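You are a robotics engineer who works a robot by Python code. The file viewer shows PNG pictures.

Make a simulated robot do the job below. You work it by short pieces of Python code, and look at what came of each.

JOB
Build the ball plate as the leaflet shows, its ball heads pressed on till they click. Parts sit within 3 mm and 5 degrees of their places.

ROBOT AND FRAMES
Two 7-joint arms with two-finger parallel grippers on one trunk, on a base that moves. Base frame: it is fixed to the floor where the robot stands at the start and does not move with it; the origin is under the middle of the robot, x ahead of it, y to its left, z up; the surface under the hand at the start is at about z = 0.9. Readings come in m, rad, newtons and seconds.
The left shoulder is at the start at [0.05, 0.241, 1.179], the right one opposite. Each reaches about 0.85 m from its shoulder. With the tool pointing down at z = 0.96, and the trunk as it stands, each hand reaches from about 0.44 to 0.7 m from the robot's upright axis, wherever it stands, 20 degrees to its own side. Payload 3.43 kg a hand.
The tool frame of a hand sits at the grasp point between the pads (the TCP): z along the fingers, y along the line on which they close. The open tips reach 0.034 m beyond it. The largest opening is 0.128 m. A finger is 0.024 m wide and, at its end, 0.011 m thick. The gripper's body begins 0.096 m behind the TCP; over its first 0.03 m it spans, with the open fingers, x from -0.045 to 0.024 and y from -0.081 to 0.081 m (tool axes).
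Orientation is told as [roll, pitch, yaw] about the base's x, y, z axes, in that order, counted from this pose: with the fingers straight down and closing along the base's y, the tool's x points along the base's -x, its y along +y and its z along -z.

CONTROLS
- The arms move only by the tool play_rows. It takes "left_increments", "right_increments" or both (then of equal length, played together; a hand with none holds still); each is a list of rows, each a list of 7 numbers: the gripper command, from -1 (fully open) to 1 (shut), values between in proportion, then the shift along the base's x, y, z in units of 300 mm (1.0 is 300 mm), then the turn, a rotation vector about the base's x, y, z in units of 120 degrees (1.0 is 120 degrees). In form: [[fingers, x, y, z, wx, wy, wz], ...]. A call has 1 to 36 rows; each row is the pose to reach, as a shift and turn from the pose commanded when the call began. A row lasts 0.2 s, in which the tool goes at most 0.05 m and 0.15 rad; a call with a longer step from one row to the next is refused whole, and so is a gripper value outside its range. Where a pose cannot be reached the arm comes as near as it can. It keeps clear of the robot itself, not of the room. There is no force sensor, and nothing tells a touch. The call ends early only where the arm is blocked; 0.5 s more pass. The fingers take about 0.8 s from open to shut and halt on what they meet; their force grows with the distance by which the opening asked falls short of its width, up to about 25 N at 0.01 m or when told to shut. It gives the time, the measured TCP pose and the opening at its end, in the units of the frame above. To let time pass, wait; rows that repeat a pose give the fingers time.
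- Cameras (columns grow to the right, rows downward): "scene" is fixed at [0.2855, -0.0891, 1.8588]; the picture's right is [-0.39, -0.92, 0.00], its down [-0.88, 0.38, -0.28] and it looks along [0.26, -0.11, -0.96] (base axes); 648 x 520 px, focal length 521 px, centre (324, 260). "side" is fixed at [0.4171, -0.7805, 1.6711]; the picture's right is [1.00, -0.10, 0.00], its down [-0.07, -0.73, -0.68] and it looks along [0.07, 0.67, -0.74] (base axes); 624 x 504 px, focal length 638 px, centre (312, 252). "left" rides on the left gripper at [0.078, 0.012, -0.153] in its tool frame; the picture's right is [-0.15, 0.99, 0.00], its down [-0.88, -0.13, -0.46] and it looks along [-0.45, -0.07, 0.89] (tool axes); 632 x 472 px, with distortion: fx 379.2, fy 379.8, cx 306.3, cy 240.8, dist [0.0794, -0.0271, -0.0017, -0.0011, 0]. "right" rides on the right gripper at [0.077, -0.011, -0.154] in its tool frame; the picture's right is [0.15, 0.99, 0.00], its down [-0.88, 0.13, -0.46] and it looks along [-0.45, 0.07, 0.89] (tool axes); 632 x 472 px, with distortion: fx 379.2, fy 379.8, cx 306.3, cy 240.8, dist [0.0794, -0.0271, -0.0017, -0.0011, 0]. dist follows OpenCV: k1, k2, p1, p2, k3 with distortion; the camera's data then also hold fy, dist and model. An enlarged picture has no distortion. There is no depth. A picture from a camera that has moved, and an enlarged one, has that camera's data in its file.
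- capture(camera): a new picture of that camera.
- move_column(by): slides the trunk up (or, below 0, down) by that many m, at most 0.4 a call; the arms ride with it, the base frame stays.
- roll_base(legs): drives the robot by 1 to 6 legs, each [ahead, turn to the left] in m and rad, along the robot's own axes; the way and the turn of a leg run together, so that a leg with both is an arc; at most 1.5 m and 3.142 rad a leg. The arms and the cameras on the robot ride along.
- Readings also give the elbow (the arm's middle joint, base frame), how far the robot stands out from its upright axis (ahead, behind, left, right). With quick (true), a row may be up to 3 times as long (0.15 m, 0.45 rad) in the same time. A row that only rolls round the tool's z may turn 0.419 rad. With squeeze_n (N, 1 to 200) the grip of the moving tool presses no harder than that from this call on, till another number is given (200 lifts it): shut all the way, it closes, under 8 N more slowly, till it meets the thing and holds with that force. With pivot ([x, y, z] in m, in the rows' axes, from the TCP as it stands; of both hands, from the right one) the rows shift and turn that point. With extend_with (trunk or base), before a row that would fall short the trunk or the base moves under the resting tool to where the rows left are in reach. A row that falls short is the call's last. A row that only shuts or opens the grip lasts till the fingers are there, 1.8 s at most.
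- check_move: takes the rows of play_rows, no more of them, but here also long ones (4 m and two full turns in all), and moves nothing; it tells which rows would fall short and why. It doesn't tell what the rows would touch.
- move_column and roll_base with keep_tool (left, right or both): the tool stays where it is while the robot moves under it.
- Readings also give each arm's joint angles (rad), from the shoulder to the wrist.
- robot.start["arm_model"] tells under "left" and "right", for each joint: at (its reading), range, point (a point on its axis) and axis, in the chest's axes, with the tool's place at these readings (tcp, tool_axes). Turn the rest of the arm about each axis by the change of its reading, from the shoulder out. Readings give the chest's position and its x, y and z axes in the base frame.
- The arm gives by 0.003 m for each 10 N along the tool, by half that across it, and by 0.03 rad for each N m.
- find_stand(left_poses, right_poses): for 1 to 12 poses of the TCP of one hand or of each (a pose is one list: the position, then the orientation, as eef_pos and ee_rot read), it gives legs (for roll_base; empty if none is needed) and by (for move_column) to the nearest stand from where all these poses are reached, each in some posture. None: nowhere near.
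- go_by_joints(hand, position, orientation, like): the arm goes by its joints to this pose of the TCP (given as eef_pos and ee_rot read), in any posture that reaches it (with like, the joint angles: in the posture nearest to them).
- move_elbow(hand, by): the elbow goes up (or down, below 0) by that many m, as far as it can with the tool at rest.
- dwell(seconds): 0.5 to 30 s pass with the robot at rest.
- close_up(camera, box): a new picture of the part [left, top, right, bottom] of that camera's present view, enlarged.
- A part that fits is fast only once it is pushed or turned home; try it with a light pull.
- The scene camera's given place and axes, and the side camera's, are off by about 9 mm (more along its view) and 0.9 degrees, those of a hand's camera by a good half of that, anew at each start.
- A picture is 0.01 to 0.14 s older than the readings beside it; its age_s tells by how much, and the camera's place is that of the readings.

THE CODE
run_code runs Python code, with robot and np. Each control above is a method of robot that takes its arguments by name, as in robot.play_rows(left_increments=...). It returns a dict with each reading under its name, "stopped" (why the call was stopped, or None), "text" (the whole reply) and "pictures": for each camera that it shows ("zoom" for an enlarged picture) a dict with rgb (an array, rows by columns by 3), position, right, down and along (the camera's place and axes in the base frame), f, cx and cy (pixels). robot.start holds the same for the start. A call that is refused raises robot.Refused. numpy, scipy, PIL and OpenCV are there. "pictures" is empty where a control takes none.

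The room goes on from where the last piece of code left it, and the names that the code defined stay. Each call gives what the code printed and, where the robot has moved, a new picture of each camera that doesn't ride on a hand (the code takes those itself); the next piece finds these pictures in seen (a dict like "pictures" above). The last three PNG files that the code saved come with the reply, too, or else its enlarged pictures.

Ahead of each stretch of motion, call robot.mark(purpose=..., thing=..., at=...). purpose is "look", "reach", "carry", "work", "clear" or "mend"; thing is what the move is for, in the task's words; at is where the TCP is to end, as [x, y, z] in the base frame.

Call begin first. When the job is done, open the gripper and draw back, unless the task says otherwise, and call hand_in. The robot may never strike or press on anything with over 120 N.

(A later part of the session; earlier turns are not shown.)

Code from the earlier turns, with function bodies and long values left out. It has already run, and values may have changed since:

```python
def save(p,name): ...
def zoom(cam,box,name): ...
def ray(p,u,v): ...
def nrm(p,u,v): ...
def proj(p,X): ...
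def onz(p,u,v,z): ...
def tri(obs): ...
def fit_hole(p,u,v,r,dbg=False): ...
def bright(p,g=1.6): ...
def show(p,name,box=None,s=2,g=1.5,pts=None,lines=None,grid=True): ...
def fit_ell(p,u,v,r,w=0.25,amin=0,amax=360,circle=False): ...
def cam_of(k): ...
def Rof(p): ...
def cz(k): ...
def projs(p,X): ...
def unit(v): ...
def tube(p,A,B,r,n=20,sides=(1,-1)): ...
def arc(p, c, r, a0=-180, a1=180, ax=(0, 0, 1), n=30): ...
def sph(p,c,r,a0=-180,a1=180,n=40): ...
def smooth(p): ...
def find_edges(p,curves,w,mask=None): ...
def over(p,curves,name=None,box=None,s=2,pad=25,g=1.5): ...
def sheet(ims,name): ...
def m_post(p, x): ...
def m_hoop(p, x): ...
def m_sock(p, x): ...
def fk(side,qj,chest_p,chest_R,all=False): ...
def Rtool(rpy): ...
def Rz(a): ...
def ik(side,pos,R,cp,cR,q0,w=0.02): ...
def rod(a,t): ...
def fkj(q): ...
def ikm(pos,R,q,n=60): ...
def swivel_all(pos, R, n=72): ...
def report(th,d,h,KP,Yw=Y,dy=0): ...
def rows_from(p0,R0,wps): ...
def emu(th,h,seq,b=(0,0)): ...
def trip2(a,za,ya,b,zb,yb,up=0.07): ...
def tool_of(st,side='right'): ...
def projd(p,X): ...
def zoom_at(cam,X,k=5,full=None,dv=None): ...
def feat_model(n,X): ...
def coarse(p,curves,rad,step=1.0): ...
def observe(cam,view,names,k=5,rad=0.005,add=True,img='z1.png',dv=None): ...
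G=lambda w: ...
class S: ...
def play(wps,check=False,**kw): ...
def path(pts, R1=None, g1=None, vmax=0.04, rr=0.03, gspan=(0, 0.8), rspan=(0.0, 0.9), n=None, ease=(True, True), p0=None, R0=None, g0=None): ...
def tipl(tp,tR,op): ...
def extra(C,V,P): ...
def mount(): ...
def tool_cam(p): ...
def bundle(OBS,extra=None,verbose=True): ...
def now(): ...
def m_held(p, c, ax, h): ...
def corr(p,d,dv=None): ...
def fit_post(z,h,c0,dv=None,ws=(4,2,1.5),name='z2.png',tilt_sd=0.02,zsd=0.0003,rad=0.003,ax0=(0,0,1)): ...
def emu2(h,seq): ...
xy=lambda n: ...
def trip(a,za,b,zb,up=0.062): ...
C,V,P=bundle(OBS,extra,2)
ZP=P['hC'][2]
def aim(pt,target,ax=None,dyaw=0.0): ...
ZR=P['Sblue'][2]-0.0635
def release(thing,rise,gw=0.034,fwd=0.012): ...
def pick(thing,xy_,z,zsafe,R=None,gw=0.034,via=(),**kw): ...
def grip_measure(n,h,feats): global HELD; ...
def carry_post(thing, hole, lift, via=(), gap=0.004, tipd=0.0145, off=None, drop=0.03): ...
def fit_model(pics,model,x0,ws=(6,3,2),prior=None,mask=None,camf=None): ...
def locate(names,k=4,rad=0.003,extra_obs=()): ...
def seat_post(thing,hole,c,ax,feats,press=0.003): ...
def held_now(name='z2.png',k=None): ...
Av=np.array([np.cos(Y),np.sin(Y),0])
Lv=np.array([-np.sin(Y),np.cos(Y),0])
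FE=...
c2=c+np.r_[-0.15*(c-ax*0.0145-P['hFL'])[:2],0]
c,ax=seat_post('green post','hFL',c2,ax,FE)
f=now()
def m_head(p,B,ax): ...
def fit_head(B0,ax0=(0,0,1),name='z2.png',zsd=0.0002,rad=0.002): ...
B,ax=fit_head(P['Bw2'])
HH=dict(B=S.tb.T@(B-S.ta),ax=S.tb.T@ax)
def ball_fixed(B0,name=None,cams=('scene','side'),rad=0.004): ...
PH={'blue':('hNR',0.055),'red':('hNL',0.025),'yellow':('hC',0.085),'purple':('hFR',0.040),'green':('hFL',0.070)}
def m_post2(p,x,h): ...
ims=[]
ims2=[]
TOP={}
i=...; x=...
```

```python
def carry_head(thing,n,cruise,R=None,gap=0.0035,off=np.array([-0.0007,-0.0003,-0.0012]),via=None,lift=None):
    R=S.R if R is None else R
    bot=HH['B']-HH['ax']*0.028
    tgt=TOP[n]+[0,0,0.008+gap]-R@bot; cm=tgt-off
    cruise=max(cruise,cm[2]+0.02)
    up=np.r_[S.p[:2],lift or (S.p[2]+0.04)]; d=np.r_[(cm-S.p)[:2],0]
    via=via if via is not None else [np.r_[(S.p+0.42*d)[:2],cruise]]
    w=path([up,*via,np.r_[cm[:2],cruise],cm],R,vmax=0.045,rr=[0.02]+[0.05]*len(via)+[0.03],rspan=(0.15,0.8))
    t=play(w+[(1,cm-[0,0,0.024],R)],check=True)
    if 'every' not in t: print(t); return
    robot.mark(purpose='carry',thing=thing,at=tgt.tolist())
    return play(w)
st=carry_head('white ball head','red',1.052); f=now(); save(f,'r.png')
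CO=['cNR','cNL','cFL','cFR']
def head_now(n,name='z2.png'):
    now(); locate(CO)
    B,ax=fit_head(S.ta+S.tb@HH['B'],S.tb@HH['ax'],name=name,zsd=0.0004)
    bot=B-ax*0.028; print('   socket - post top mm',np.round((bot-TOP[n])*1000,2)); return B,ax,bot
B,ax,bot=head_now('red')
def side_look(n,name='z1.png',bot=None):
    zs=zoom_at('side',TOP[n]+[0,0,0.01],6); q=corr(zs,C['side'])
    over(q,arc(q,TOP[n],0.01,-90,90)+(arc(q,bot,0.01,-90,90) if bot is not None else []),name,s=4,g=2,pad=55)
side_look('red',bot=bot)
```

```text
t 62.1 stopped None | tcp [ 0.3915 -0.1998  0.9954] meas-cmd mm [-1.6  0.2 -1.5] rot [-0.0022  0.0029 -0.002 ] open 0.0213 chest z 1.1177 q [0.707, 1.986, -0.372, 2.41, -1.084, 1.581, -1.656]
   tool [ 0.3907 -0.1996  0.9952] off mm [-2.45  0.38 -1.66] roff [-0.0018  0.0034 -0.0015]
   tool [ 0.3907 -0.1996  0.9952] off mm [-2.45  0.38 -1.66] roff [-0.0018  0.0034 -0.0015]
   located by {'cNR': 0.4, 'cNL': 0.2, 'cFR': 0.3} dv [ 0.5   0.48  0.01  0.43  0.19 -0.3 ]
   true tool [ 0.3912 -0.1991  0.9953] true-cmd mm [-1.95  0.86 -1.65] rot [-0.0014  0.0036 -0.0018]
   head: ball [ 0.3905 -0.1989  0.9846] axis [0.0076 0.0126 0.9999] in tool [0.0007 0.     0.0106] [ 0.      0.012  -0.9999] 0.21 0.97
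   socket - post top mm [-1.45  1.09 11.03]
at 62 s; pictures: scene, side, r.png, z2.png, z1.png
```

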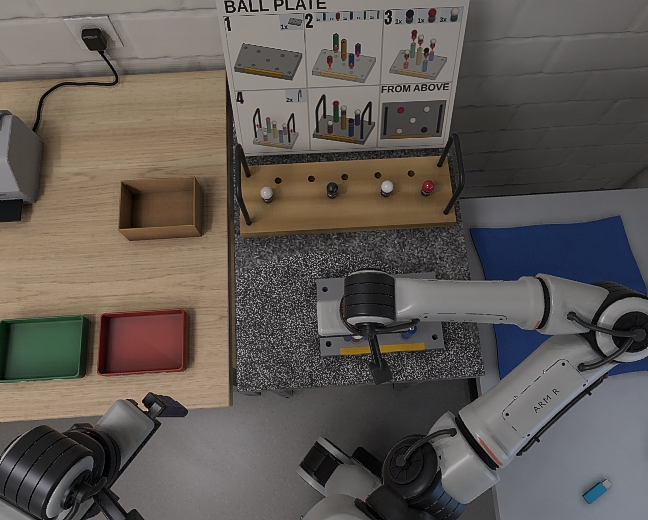

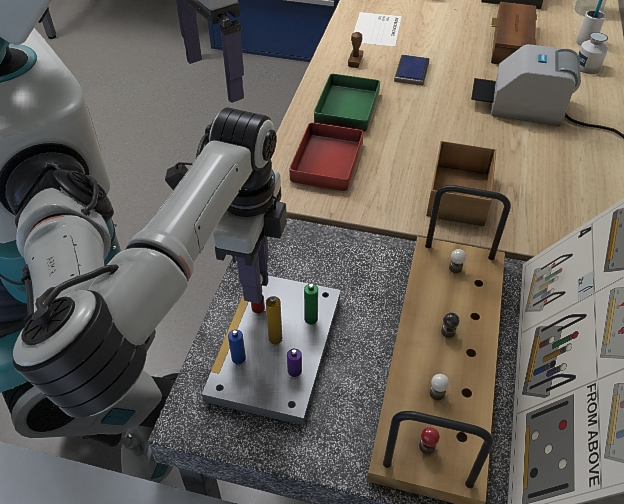

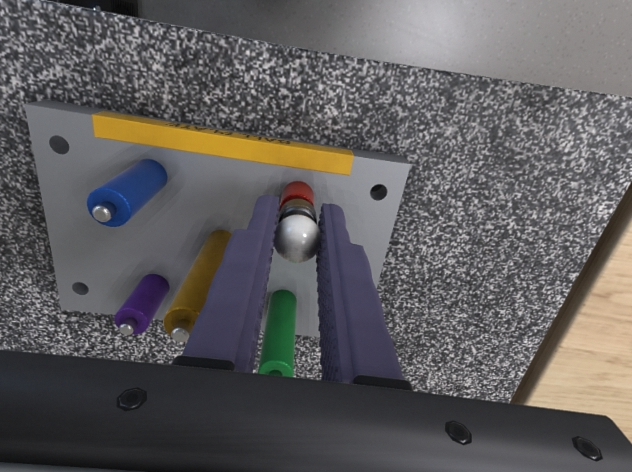

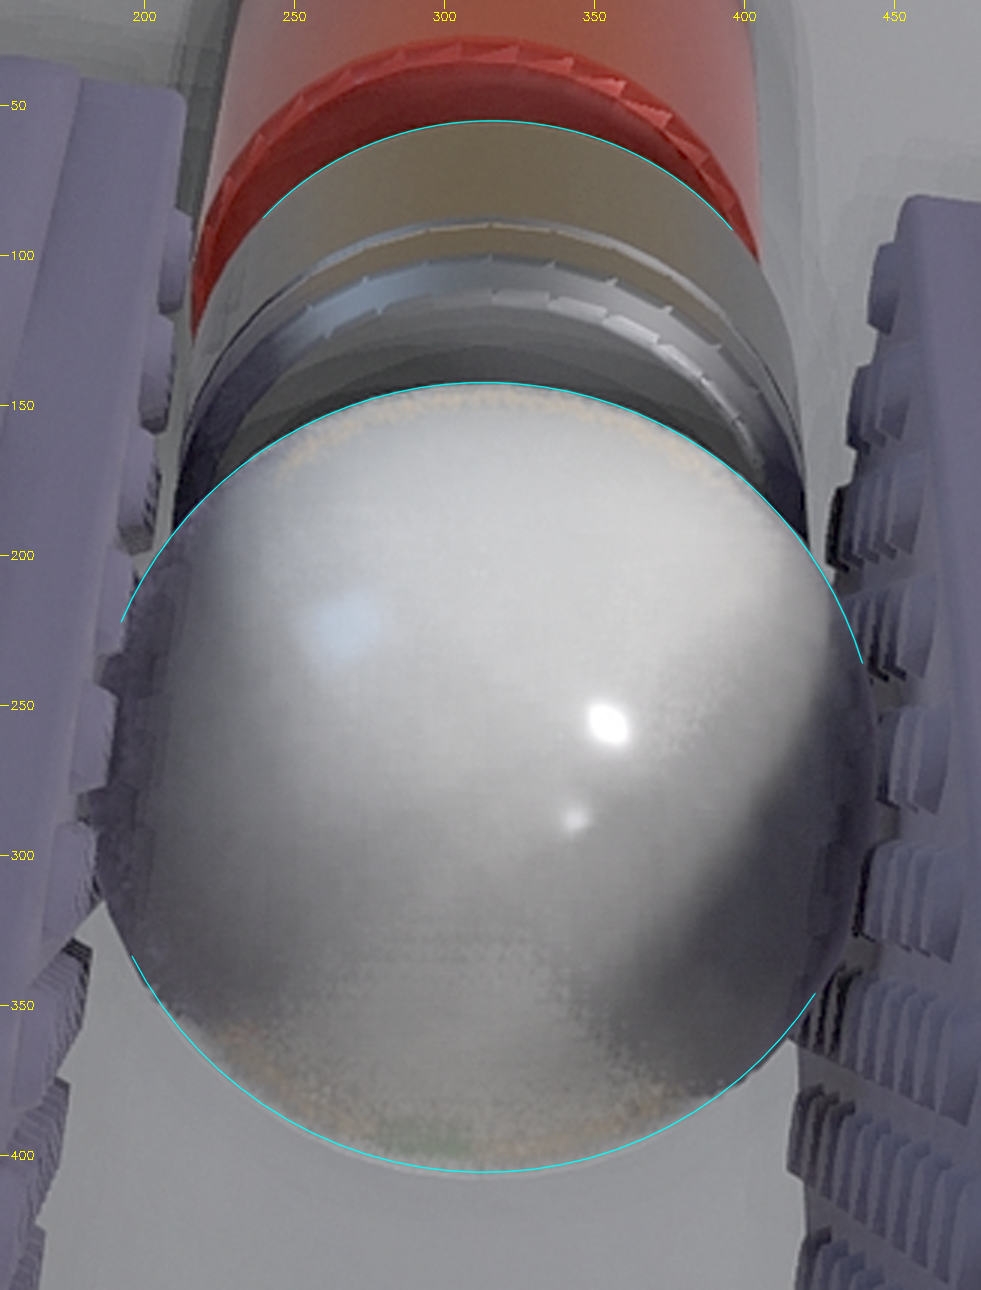

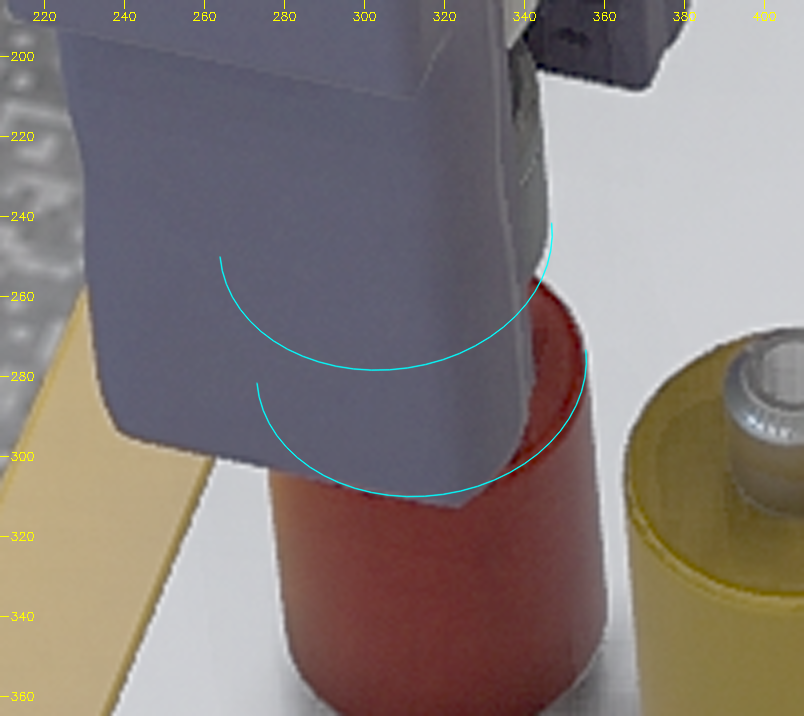

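```python
def start_head(thing,n,bot,ax,gain=0.9,to=0.0035):
    e=bot-TOP[n]; b2=bot-np.r_[(1-gain)*e[:2],0]
    p1,R1_=aim(b2,TOP[n]+[0,0,min(e[2],0.0098)],ax)
    p2=p1-[0,0,min(e[2],0.0098)-to]
    robot.mark(purpose='carry',thing=thing,at=p2.tolist())
    return play([(1,p1,R1_),(1,(p1+p2)/2,R1_),(1,p2,R1_)])
st=start_head('white ball head','red',bot,ax)
B,ax,bot=head_now('red'); side_look('red',bot=bot)
```

```text
t 62.9 stopped None | tcp [ 0.3939 -0.2025  0.9898] meas-cmd mm [-0.2 -1.1  0.4] rot [ 0.0025  0.0022 -0.002 ] open 0.0213 chest z 1.1178 q [0.744, 2.005, -0.438, 2.414, -1.1, 1.543, -1.686]
   tool [ 0.3934 -0.2022  0.9896] off mm [-0.78 -0.77  0.24] roff [ 0.0008  0.002  -0.0011]
   located by {'cNR': 0.5, 'cNL': 0.3, 'cFR': 0.5} dv [ 0.04  0.62  0.29  0.83  0.81 -0.49]
   true tool [ 0.3934 -0.2016  0.9899] true-cmd mm [-0.73 -0.15  0.53] rot [ 0.0016  0.0028 -0.0016]
   head: ball [ 0.3928 -0.2011  0.9793] axis [ 0.0192 -0.0106  0.9998] in tool [0.0007 0.0001 0.0106] [-0.0214  0.0115 -0.9997] 0.19 0.97
   socket - post top mm [ 0.54 -0.54  5.73]
at 63 s; pictures: scene, side, z2.png, z1.png
```

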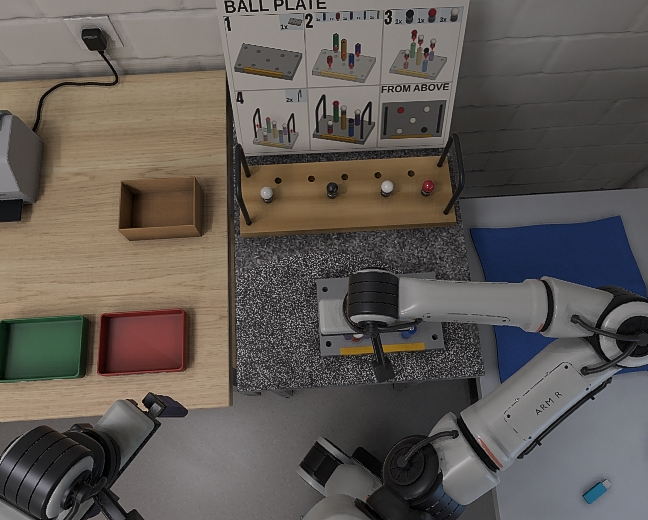

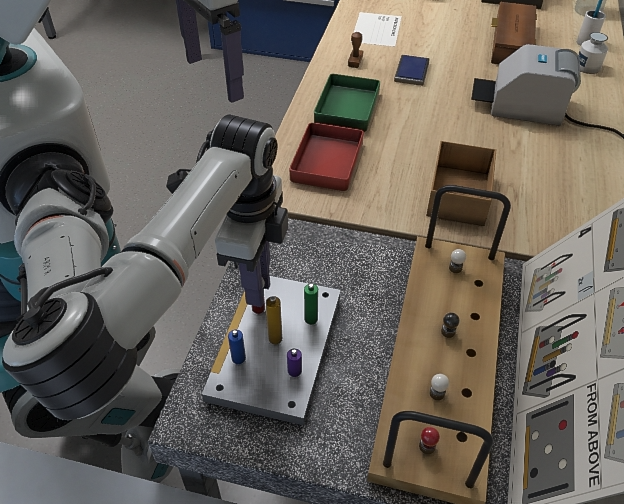

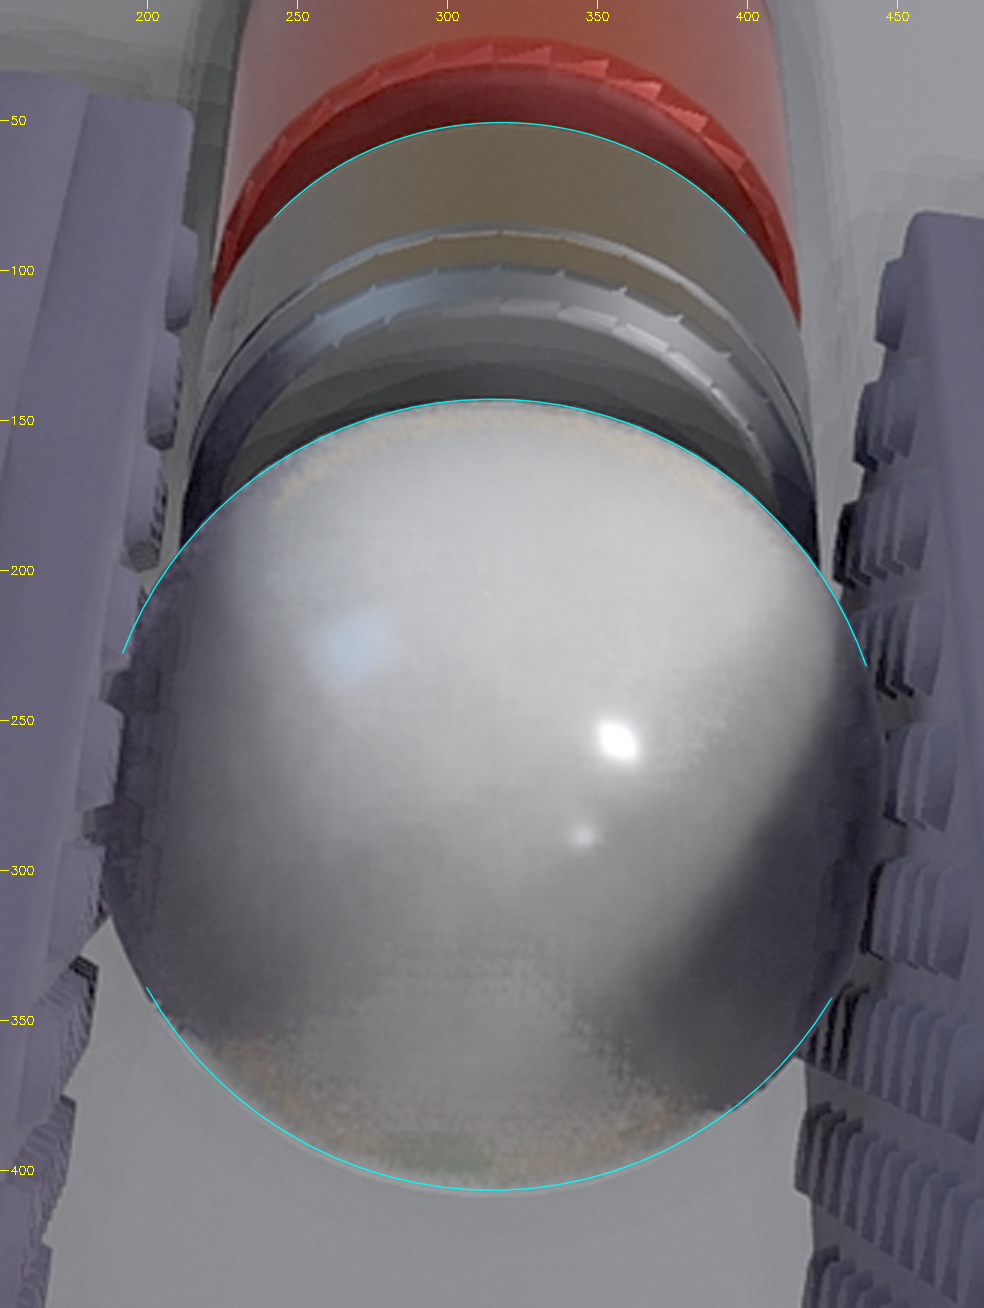

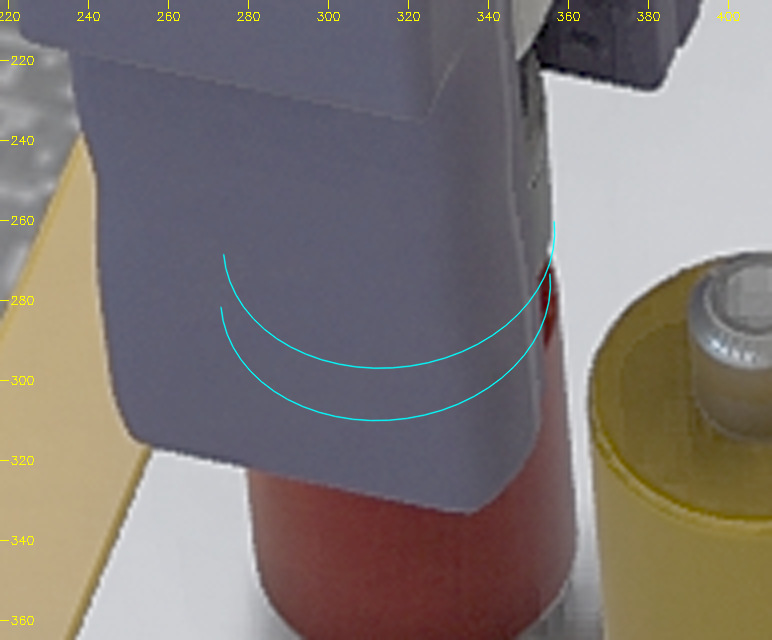

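```python
p1=S.p+np.r_[0.8*(TOP['red']-B)[:2],-0.0005]
zc=S.p[2]-(bot-TOP['red'])[2]+0.0015   # estimate of the commanded height with the head home and no load
p2=np.r_[p1[:2],zc-0.003]
robot.mark(purpose='work',thing='white ball head',at=[*p1[:2],zc])
st=play([(1,p1,S.R)]+path([p2],p0=p1,n=3))
B,ax,bot=head_now('red'); side_look('red',bot=bot)
```

```text
t 64.0 stopped None | tcp [ 0.393  -0.2007  0.985 ] meas-cmd mm [-0.3  0.1  2.8] rot [ 0.0011 -0.0015 -0.003 ] open 0.0213 chest z 1.1177 q [0.747, 2.009, -0.456, 2.424, -1.114, 1.529, -1.682]
   tool [ 0.3939 -0.2025  0.986 ] off mm [ 0.61 -1.69  3.81] roff [ 0.0002 -0.001  -0.0031]
   located by {'cNR': 0.5, 'cNL': 0.2, 'cFR': 0.5} dv [-0.78  1.16 -0.68  0.99  1.05  0.17]
   true tool [ 0.3931 -0.2013  0.9853] true-cmd mm [-0.17 -0.53  3.13] rot [ 0.0012  0.0001 -0.003 ]
   head: ball [ 0.3926 -0.2009  0.9748] axis [ 0.0099 -0.0073  0.9999] in tool [0.0007 0.0001 0.0105] [-0.0142  0.012  -0.9998] 0.18 0.94
   socket - post top mm [ 0.5  -0.35  1.18]
at 64 s; pictures: scene, side, z2.png, z1.png
```

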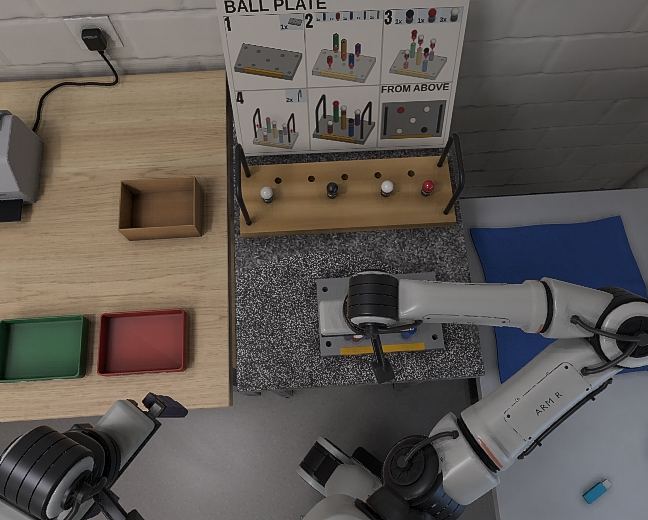

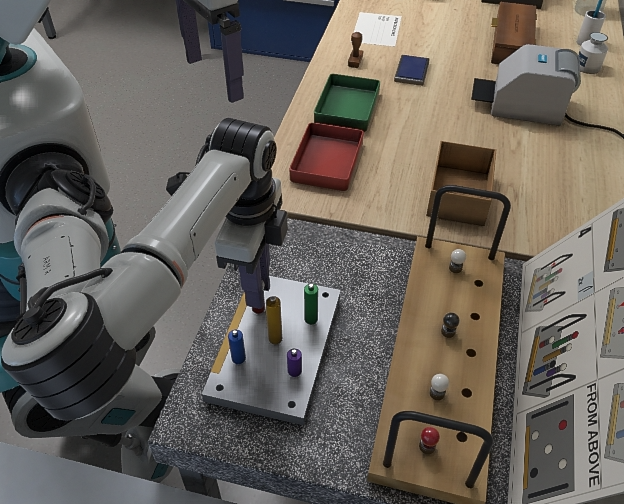

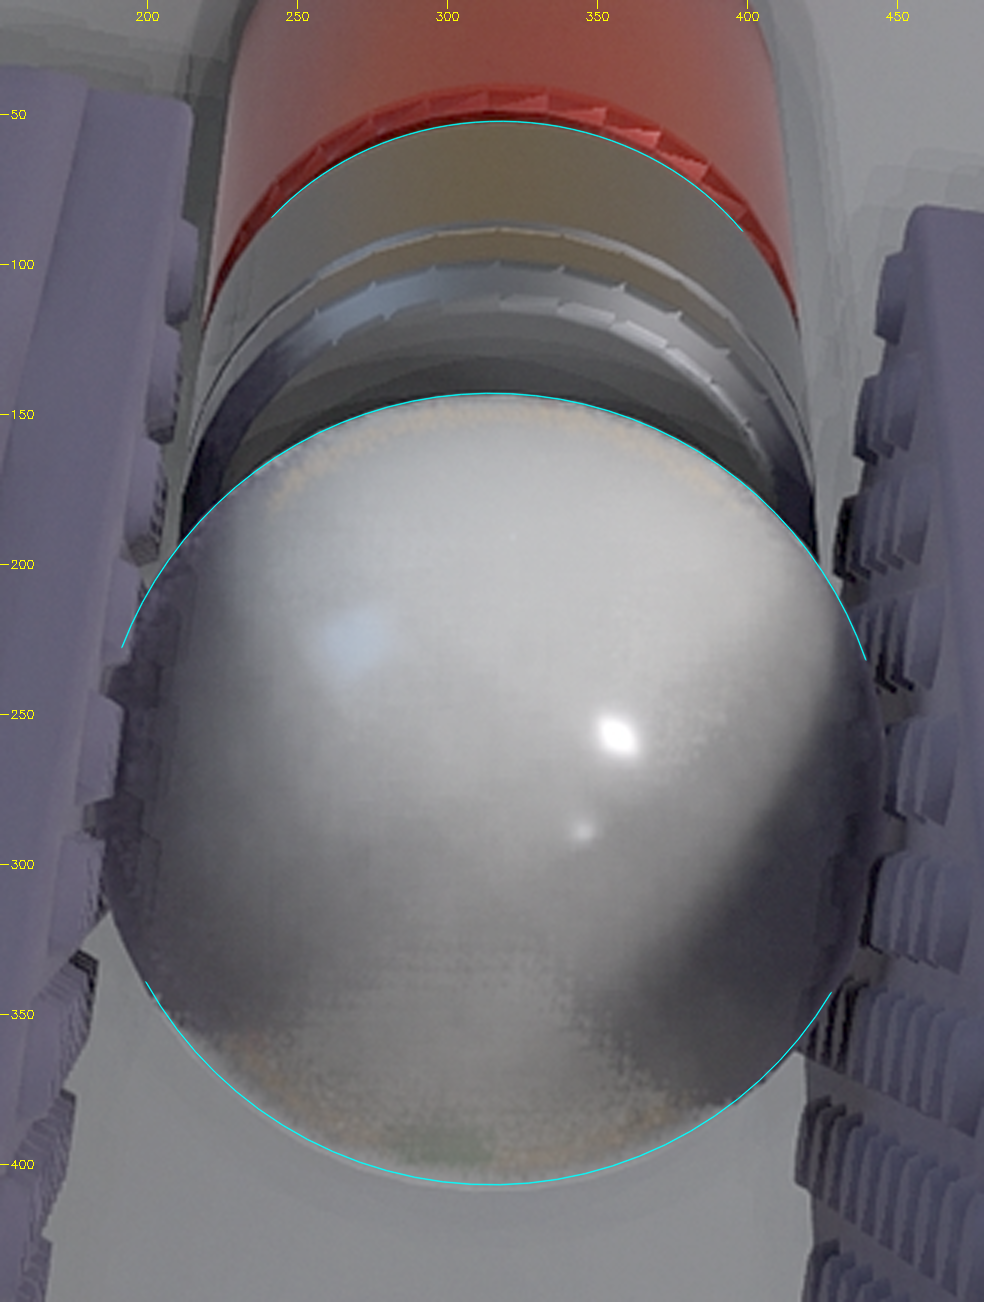

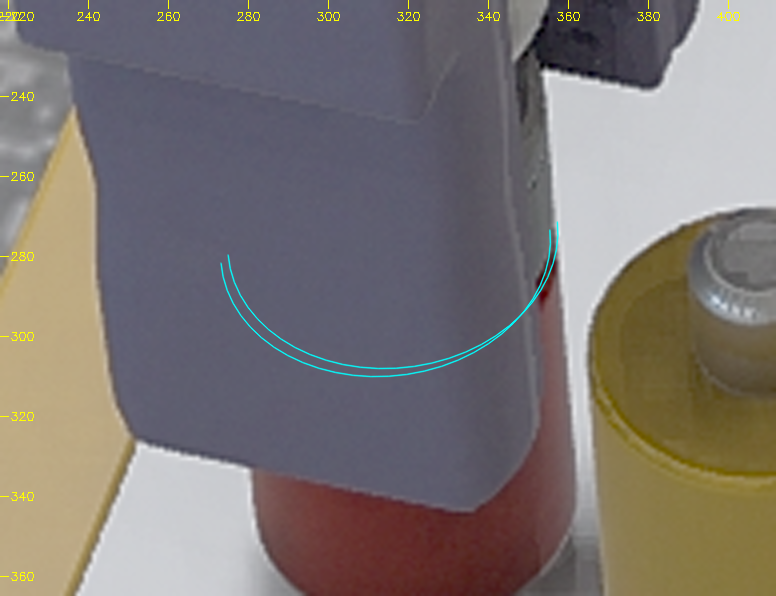

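```python
p2=S.p+np.r_[0.5*(TOP['red']-B)[:2],-0.0058]
robot.mark(purpose='work',thing='white ball head',at=[*p2[:2],0.984])
st=play(path([p2],n=3))
B,ax,bot=head_now('red'); side_look('red',bot=bot)
```

```text
t 64.9 stopped None | tcp [ 0.3919 -0.1999  0.9826] meas-cmd mm [-1.   0.6  6.2] rot [ 0.0023 -0.0041 -0.003 ] open 0.0214 chest z 1.1184 q [0.747, 2.009, -0.471, 2.431, -1.124, 1.515, -1.681]
   tool [ 0.3925 -0.2011  0.9823] off mm [-0.38 -0.6   5.99] roff [ 0.0027 -0.0024 -0.0033]
   located by {'cNR': 0.4, 'cNL': 0.2, 'cFR': 0.3} dv [ 0.28  0.21 -0.05  0.02  0.15  0.24]
   true tool [ 0.3928 -0.2009  0.9823] true-cmd mm [-0.09 -0.39  5.94] rot [ 0.0027 -0.0023 -0.0031]
   head: ball [ 0.3924 -0.2005  0.9727] axis [0.0018 0.0052 1.    ] in tool [0.0006 0.0001 0.0095] [-0.0041  0.0233 -0.9997] 0.22 0.93
   socket - post top mm [ 0.55 -0.33 -0.86]
at 65 s; pictures: scene, side, z2.png, z1.png
```

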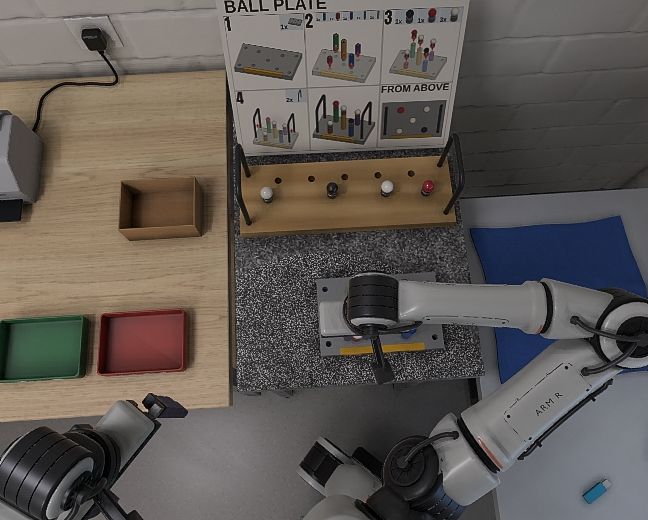

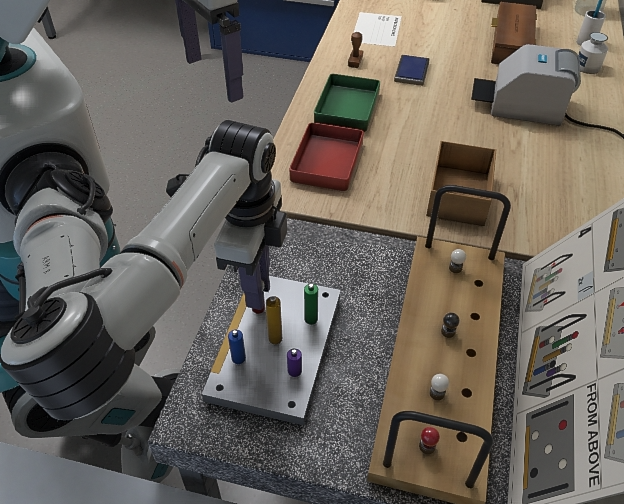

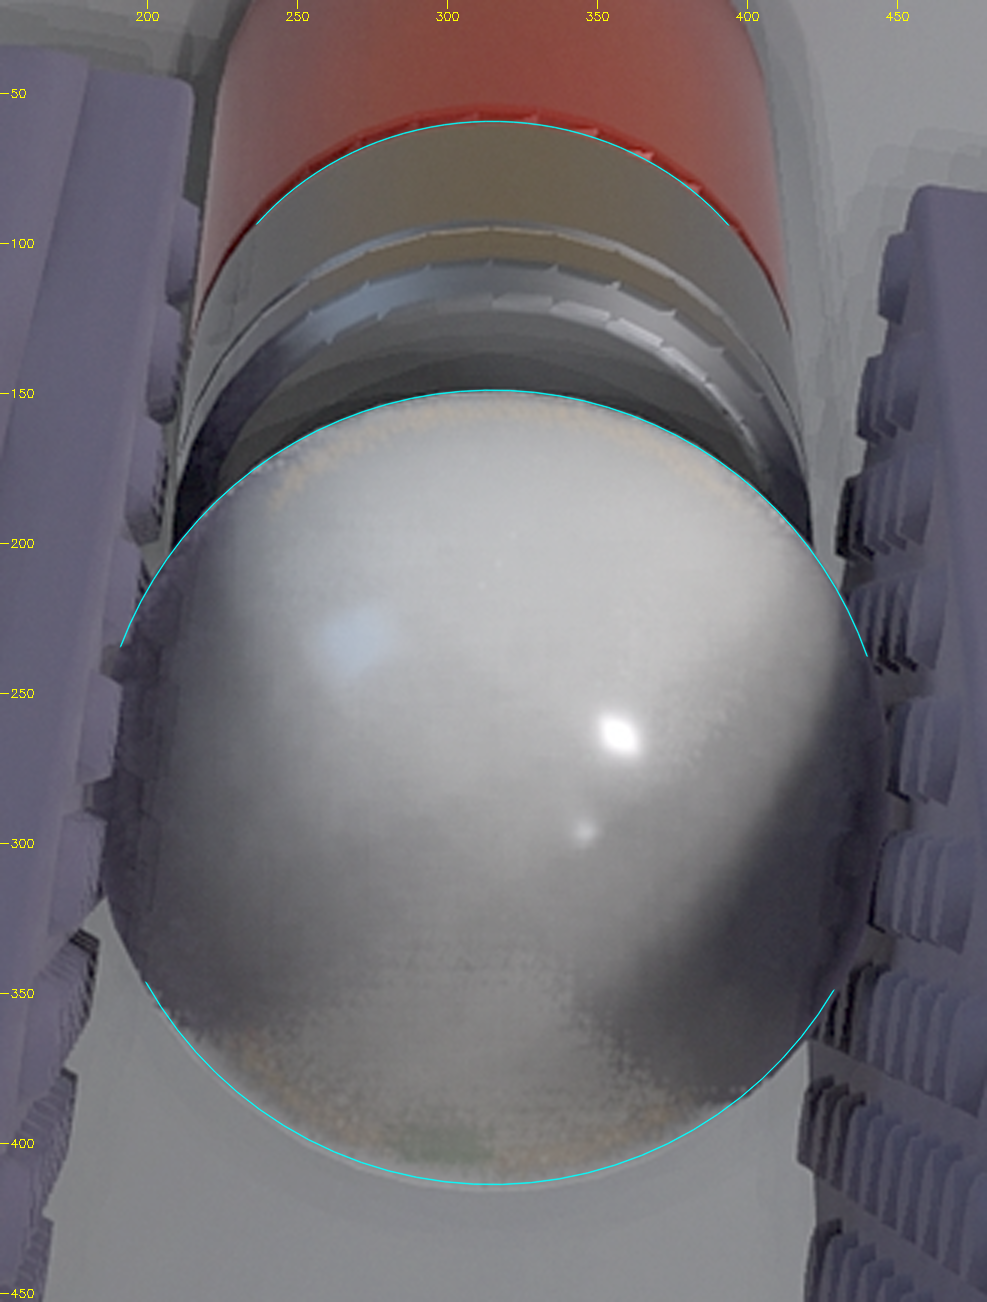

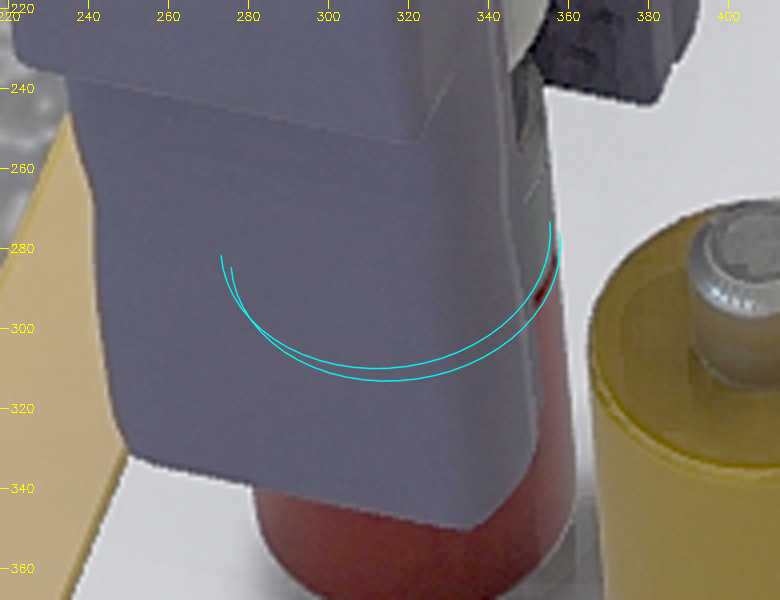

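```python
zhome=S.ta[2]+0.0008; bot_home=bot.copy()
p1=np.r_[S.p[:2],zhome+0.004]
robot.mark(purpose='work',thing='white ball head',at=p1.tolist())
st=play(path([p1],n=3))
B,ax,bot=head_now('red')
def post_base(n,name='z1.png'):
    hn,h=PH[n]; c0=np.r_[TOP[n][:2],ZP]
    q=corr(zoom_at('side',c0+[0,0,0.01],6),C['side']); best=None
    md=lambda p,x:arc(p,x[:3]+[0,0,0.0005],0.00995,-75,75,n=40)
    over(q,md(q,c0)+md(q,c0+[0,0,0.004]),name,s=4,g=2,pad=45)
post_base('red')
```

```text
t 65.9 stopped None | tcp [ 0.3924 -0.2     0.9861] meas-cmd mm [-0.5  0.5 -1. ] rot [ 0.0021  0.0013 -0.002 ] open 0.0213 chest z 1.1183 q [0.737, 2.012, -0.449, 2.426, -1.107, 1.524, -1.682]
   tool [ 0.3926 -0.2008  0.987 ] off mm [-0.3 -0.3 -0.1] roff [ 0.0002  0.0038 -0.0009]
   located by {'cNR': 0.4, 'cNL': 0.2, 'cFR': 0.5} dv [-0.22  0.35 -0.51  1.38  0.84 -1.29]
   true tool [ 0.3924 -0.2004  0.9865] true-cmd mm [-0.52  0.05 -0.61] rot [ 0.0015  0.0047 -0.0022]
   head: ball [ 0.3922 -0.2001  0.9763] axis [-0.0015  0.0105  0.9999] in tool [0.0003 0.0001 0.0102] [ 0.0069  0.0237 -0.9997] 0.23 0.89
   socket - post top mm [ 0.43 -0.12  2.66]
at 66 s; pictures: scene, side, z2.png, z1.png
```

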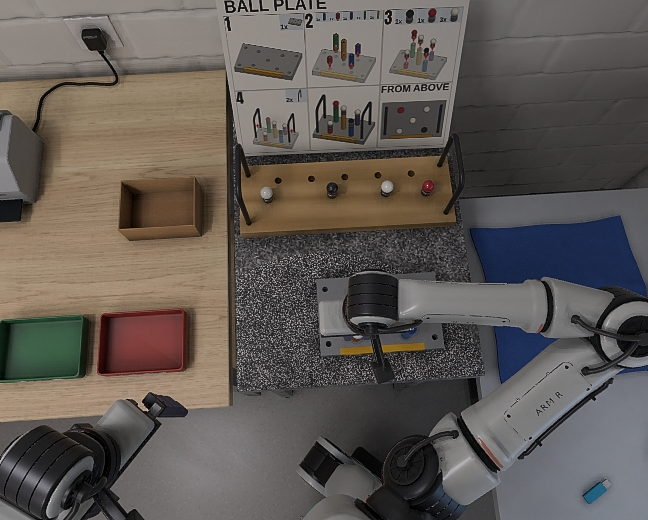

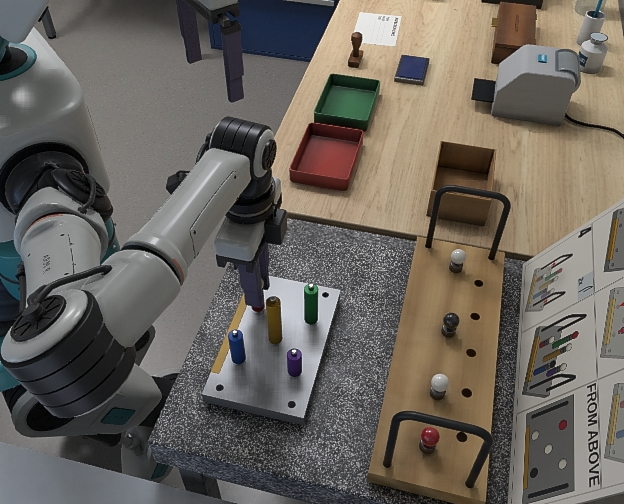

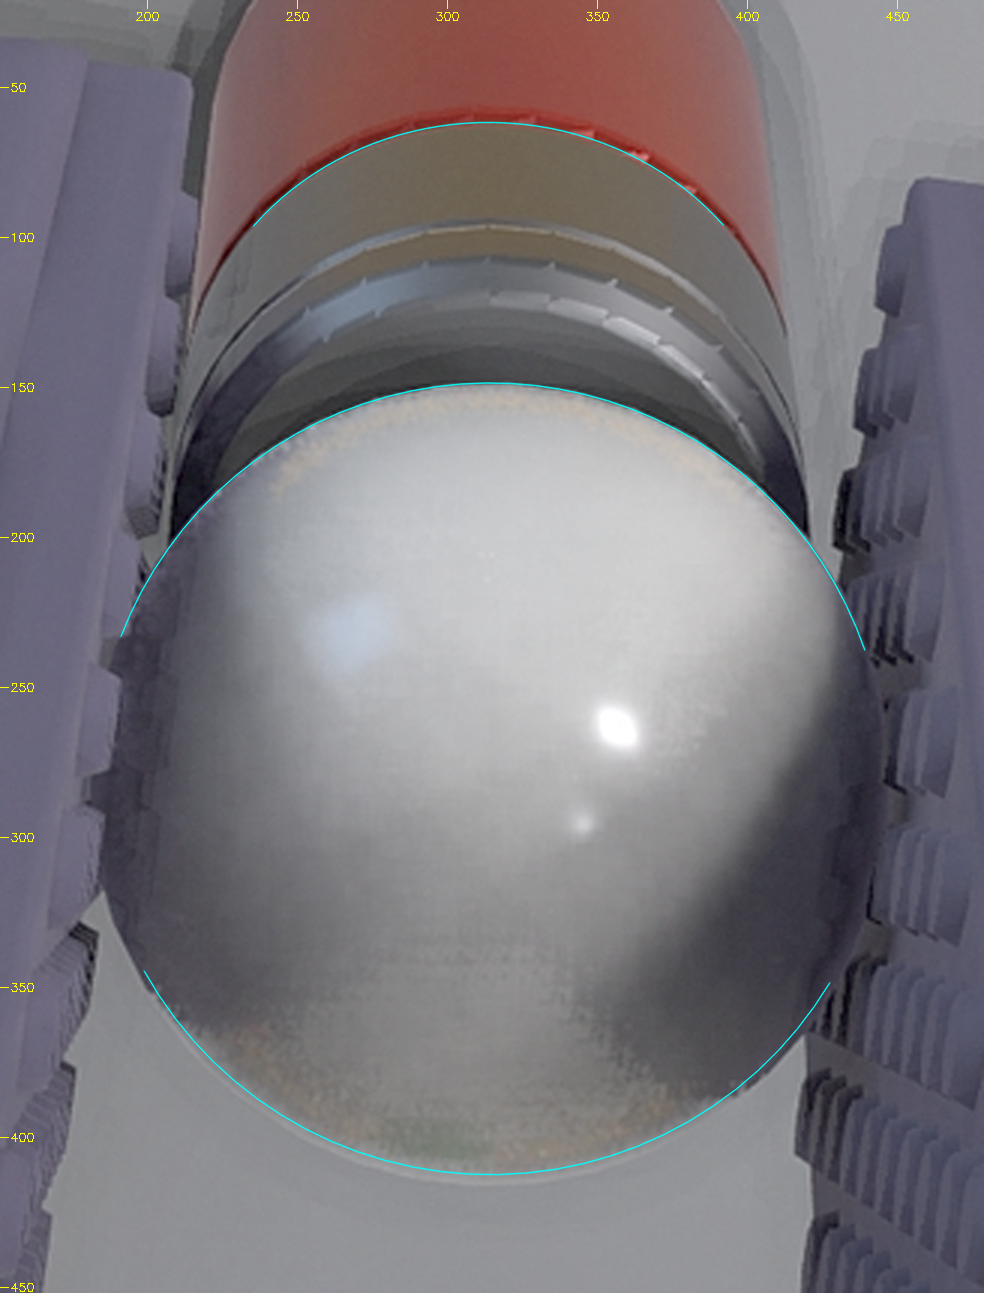

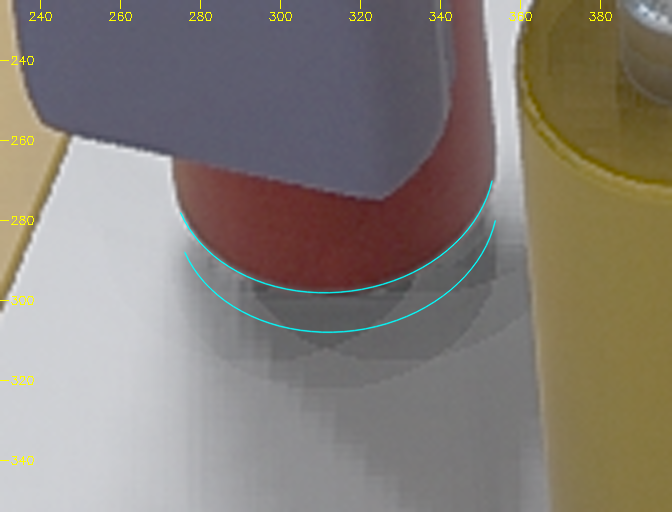

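```python
robot.mark(purpose='work',thing='white ball head',at=[*S.p[:2],zhome-0.001])
st=play(path([np.r_[S.p[:2],zhome-0.0025]],n=2))
st=release('white ball head',0.074,gw=0.035,fwd=0.018)
S.R_keep=S.R
def pick_head(thing,n,R=None,via=(),zsafe=1.025,feats=None):
    global HH
    st=pick(thing,P['B'+n][:2],ZR+0.040,zsafe,R=R,gw=0.035,via=via)
    if st is None: return
    now(); locate(feats)
    B,ax=fit_head(P['B'+n],zsd=0.0001); print('   moved',(B-P['B'+n])*1000)
    HH=dict(B=S.tb.T@(B-S.ta),ax=S.tb.T@ax); return st
st=pick_head('black ball head','bk',via=[S.p+Av*0.12+Lv*0.01],feats=['Bw1','Bw3','Brd'])
save(S.full,'r.png')
x,i=ball_fixed(TOP['red']+[0,0,0.028],'z1.png'); print('head on red',(x-TOP['red'])*1000,i['med'],i['inl'])
```

```text
t 66.6 stopped None | tcp [ 0.3922 -0.2005  0.9826] meas-cmd mm [-0.7 -0.   2. ] rot [ 0.0005 -0.0003 -0.002 ] open 0.0213 chest z 1.1185 q [0.738, 2.014, -0.466, 2.436, -1.122, 1.508, -1.681]
t 68.4 stopped None | tcp [ 0.4083 -0.2065  1.0558] meas-cmd mm [-1.6 -0.   1.2] rot [ 0.0012  0.0016 -0.002 ] open 0.0353 chest z 1.1183 q [0.658, 1.983, -0.166, 2.25, -0.977, 1.733, -1.717]
t 71.7 stopped None | tcp [ 0.6622 -0.2695  0.9659] meas-cmd mm [0.3 0.7 0.5] rot [-0.0006  0.0013 -0.003 ] open 0.0215 chest z 1.1205 q [-0.552, 2.061, 0.298, 1.288, -1.08, 1.415, -2.395]
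   tool [ 0.6618 -0.2701  0.9647] off mm [-0.13  0.17 -0.73] roff [ 0.0003  0.0042 -0.0012]
   located by {'Bw1': 0.0, 'Bw3': 0.0} dv [ 0.26  0.21  0.66  0.21 -0.09 -0.21]
   true tool [ 0.662  -0.2698  0.9653] true-cmd mm [ 0.13  0.38 -0.08] rot [ 0.0005  0.0041 -0.0014]
   head: ball [ 0.662  -0.2698  0.9528] axis [0.0073 0.0082 0.9999] in tool [0.     0.     0.0125] [-0.0001  0.0092 -1.    ] 0.39 0.87
   moved [0.0757 0.0926 0.0031]
head on red [-1.2832 -1.0774 25.1205] 0.6942862325144716 0.6590909090909091
at 72 s; pictures: scene, side, z2.png, r.png, z1.png
```

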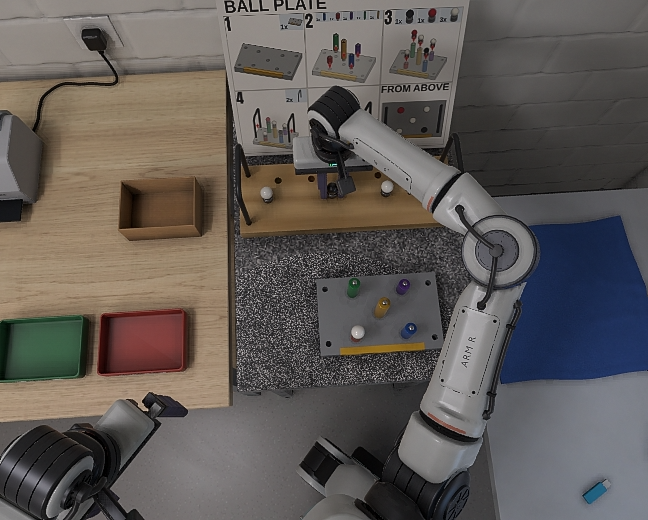

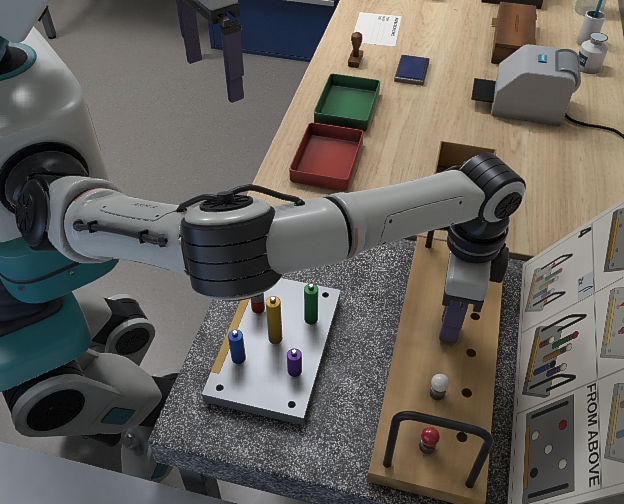

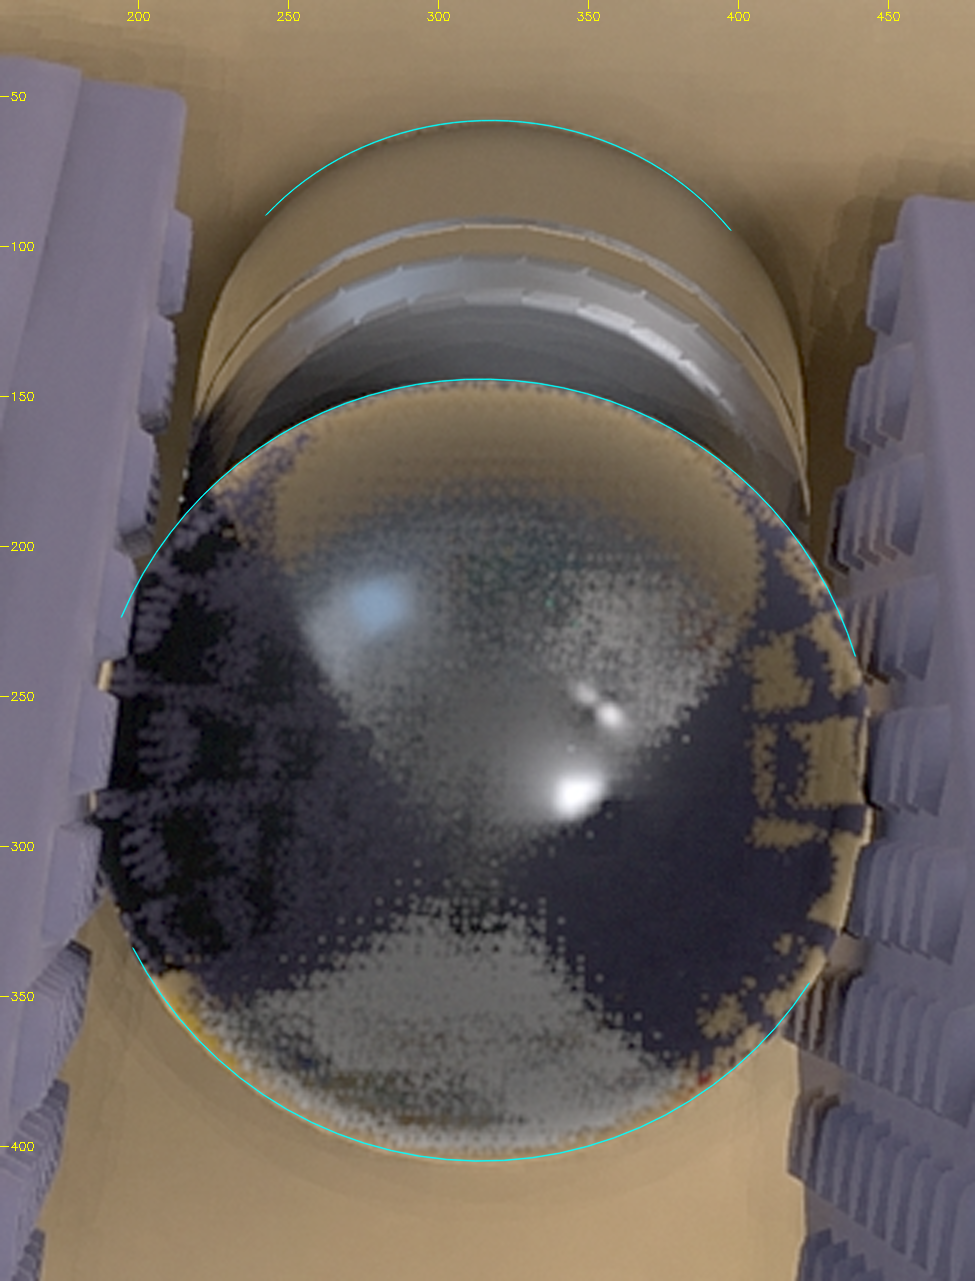

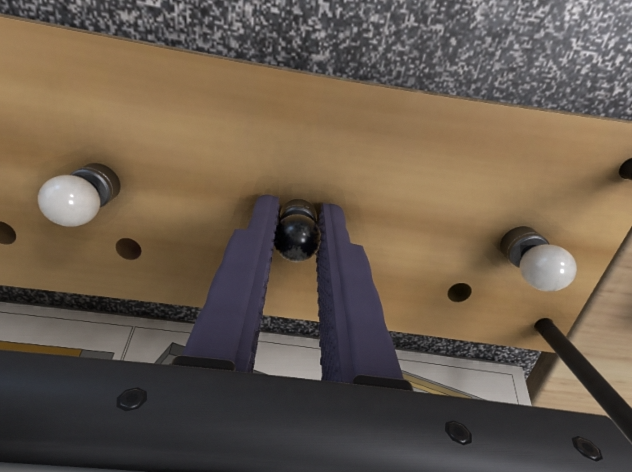

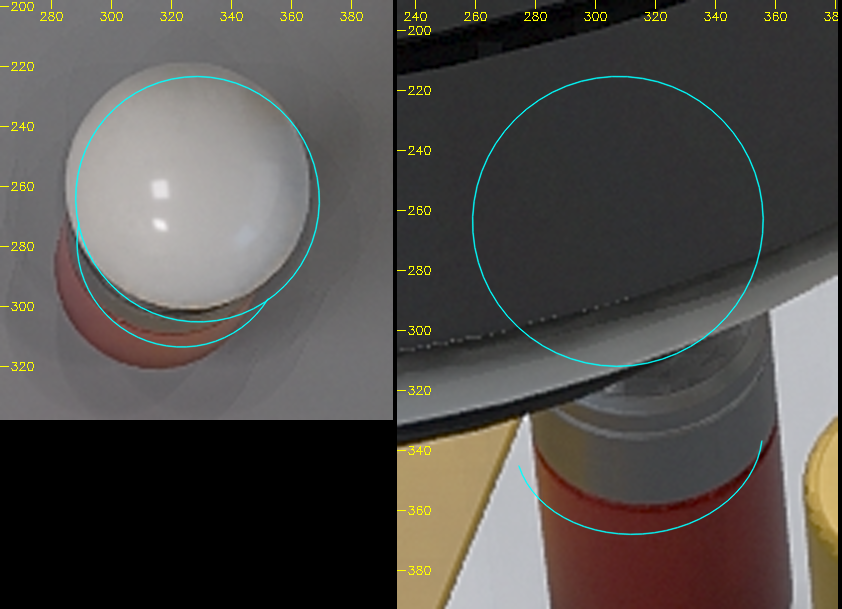

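```python
def pl(a,l,z): return np.r_[P['hC'][:2],0]+Av*a/1000+Lv*l/1000+[0,0,z]
def head_now(n,name='z2.png'):
    now(); locate(CO)
    B,ax=fit_head(S.ta+S.tb@HH['B'],S.tb@HH['ax'],name=name,zsd=0.0001)
    bot=B-ax*0.028; print('   socket - post top mm',np.round((bot-TOP[n])*1000,2)); return B,ax,bot
st=carry_head('black ball head','blue',1.054,via=[pl(90,-48,1.05)]); 
B,ax,bot=head_now('blue'); side_look('blue',bot=bot); save(S.full,'r.png')
```

```text
t 74.8 stopped None | tcp [ 0.3598 -0.2842  1.0285] meas-cmd mm [-2.9  0.7 -0.4] rot [-0.0006  0.0013 -0.003 ] open 0.0215 chest z 1.1182 q [1.077, 2.334, -0.695, 2.375, -0.977, 1.651, -2.063]
   tool [ 0.3612 -0.2845  1.028 ] off mm [-1.5   0.37 -0.93] roff [-0.0001  0.0028 -0.0018]
   located by {'cNR': 0.1, 'cNL': 0.1, 'cFL': 0.1} dv [-0.65  0.    1.16  0.16  0.03  0.38]
   true tool [ 0.3605 -0.2845  1.0291] true-cmd mm [-2.15  0.37  0.23] rot [ 0.0001  0.0028 -0.0014]
   head: ball [ 0.3605 -0.2845  1.0165] axis [0.0002 0.0015 1.    ] in tool [-0.      0.      0.0126] [ 0.003   0.0006 -1.    ] 0.11 0.95
   socket - post top mm [-1.35  0.9  12.82]
at 75 s; pictures: scene, side, z2.png, z1.png, r.png
```

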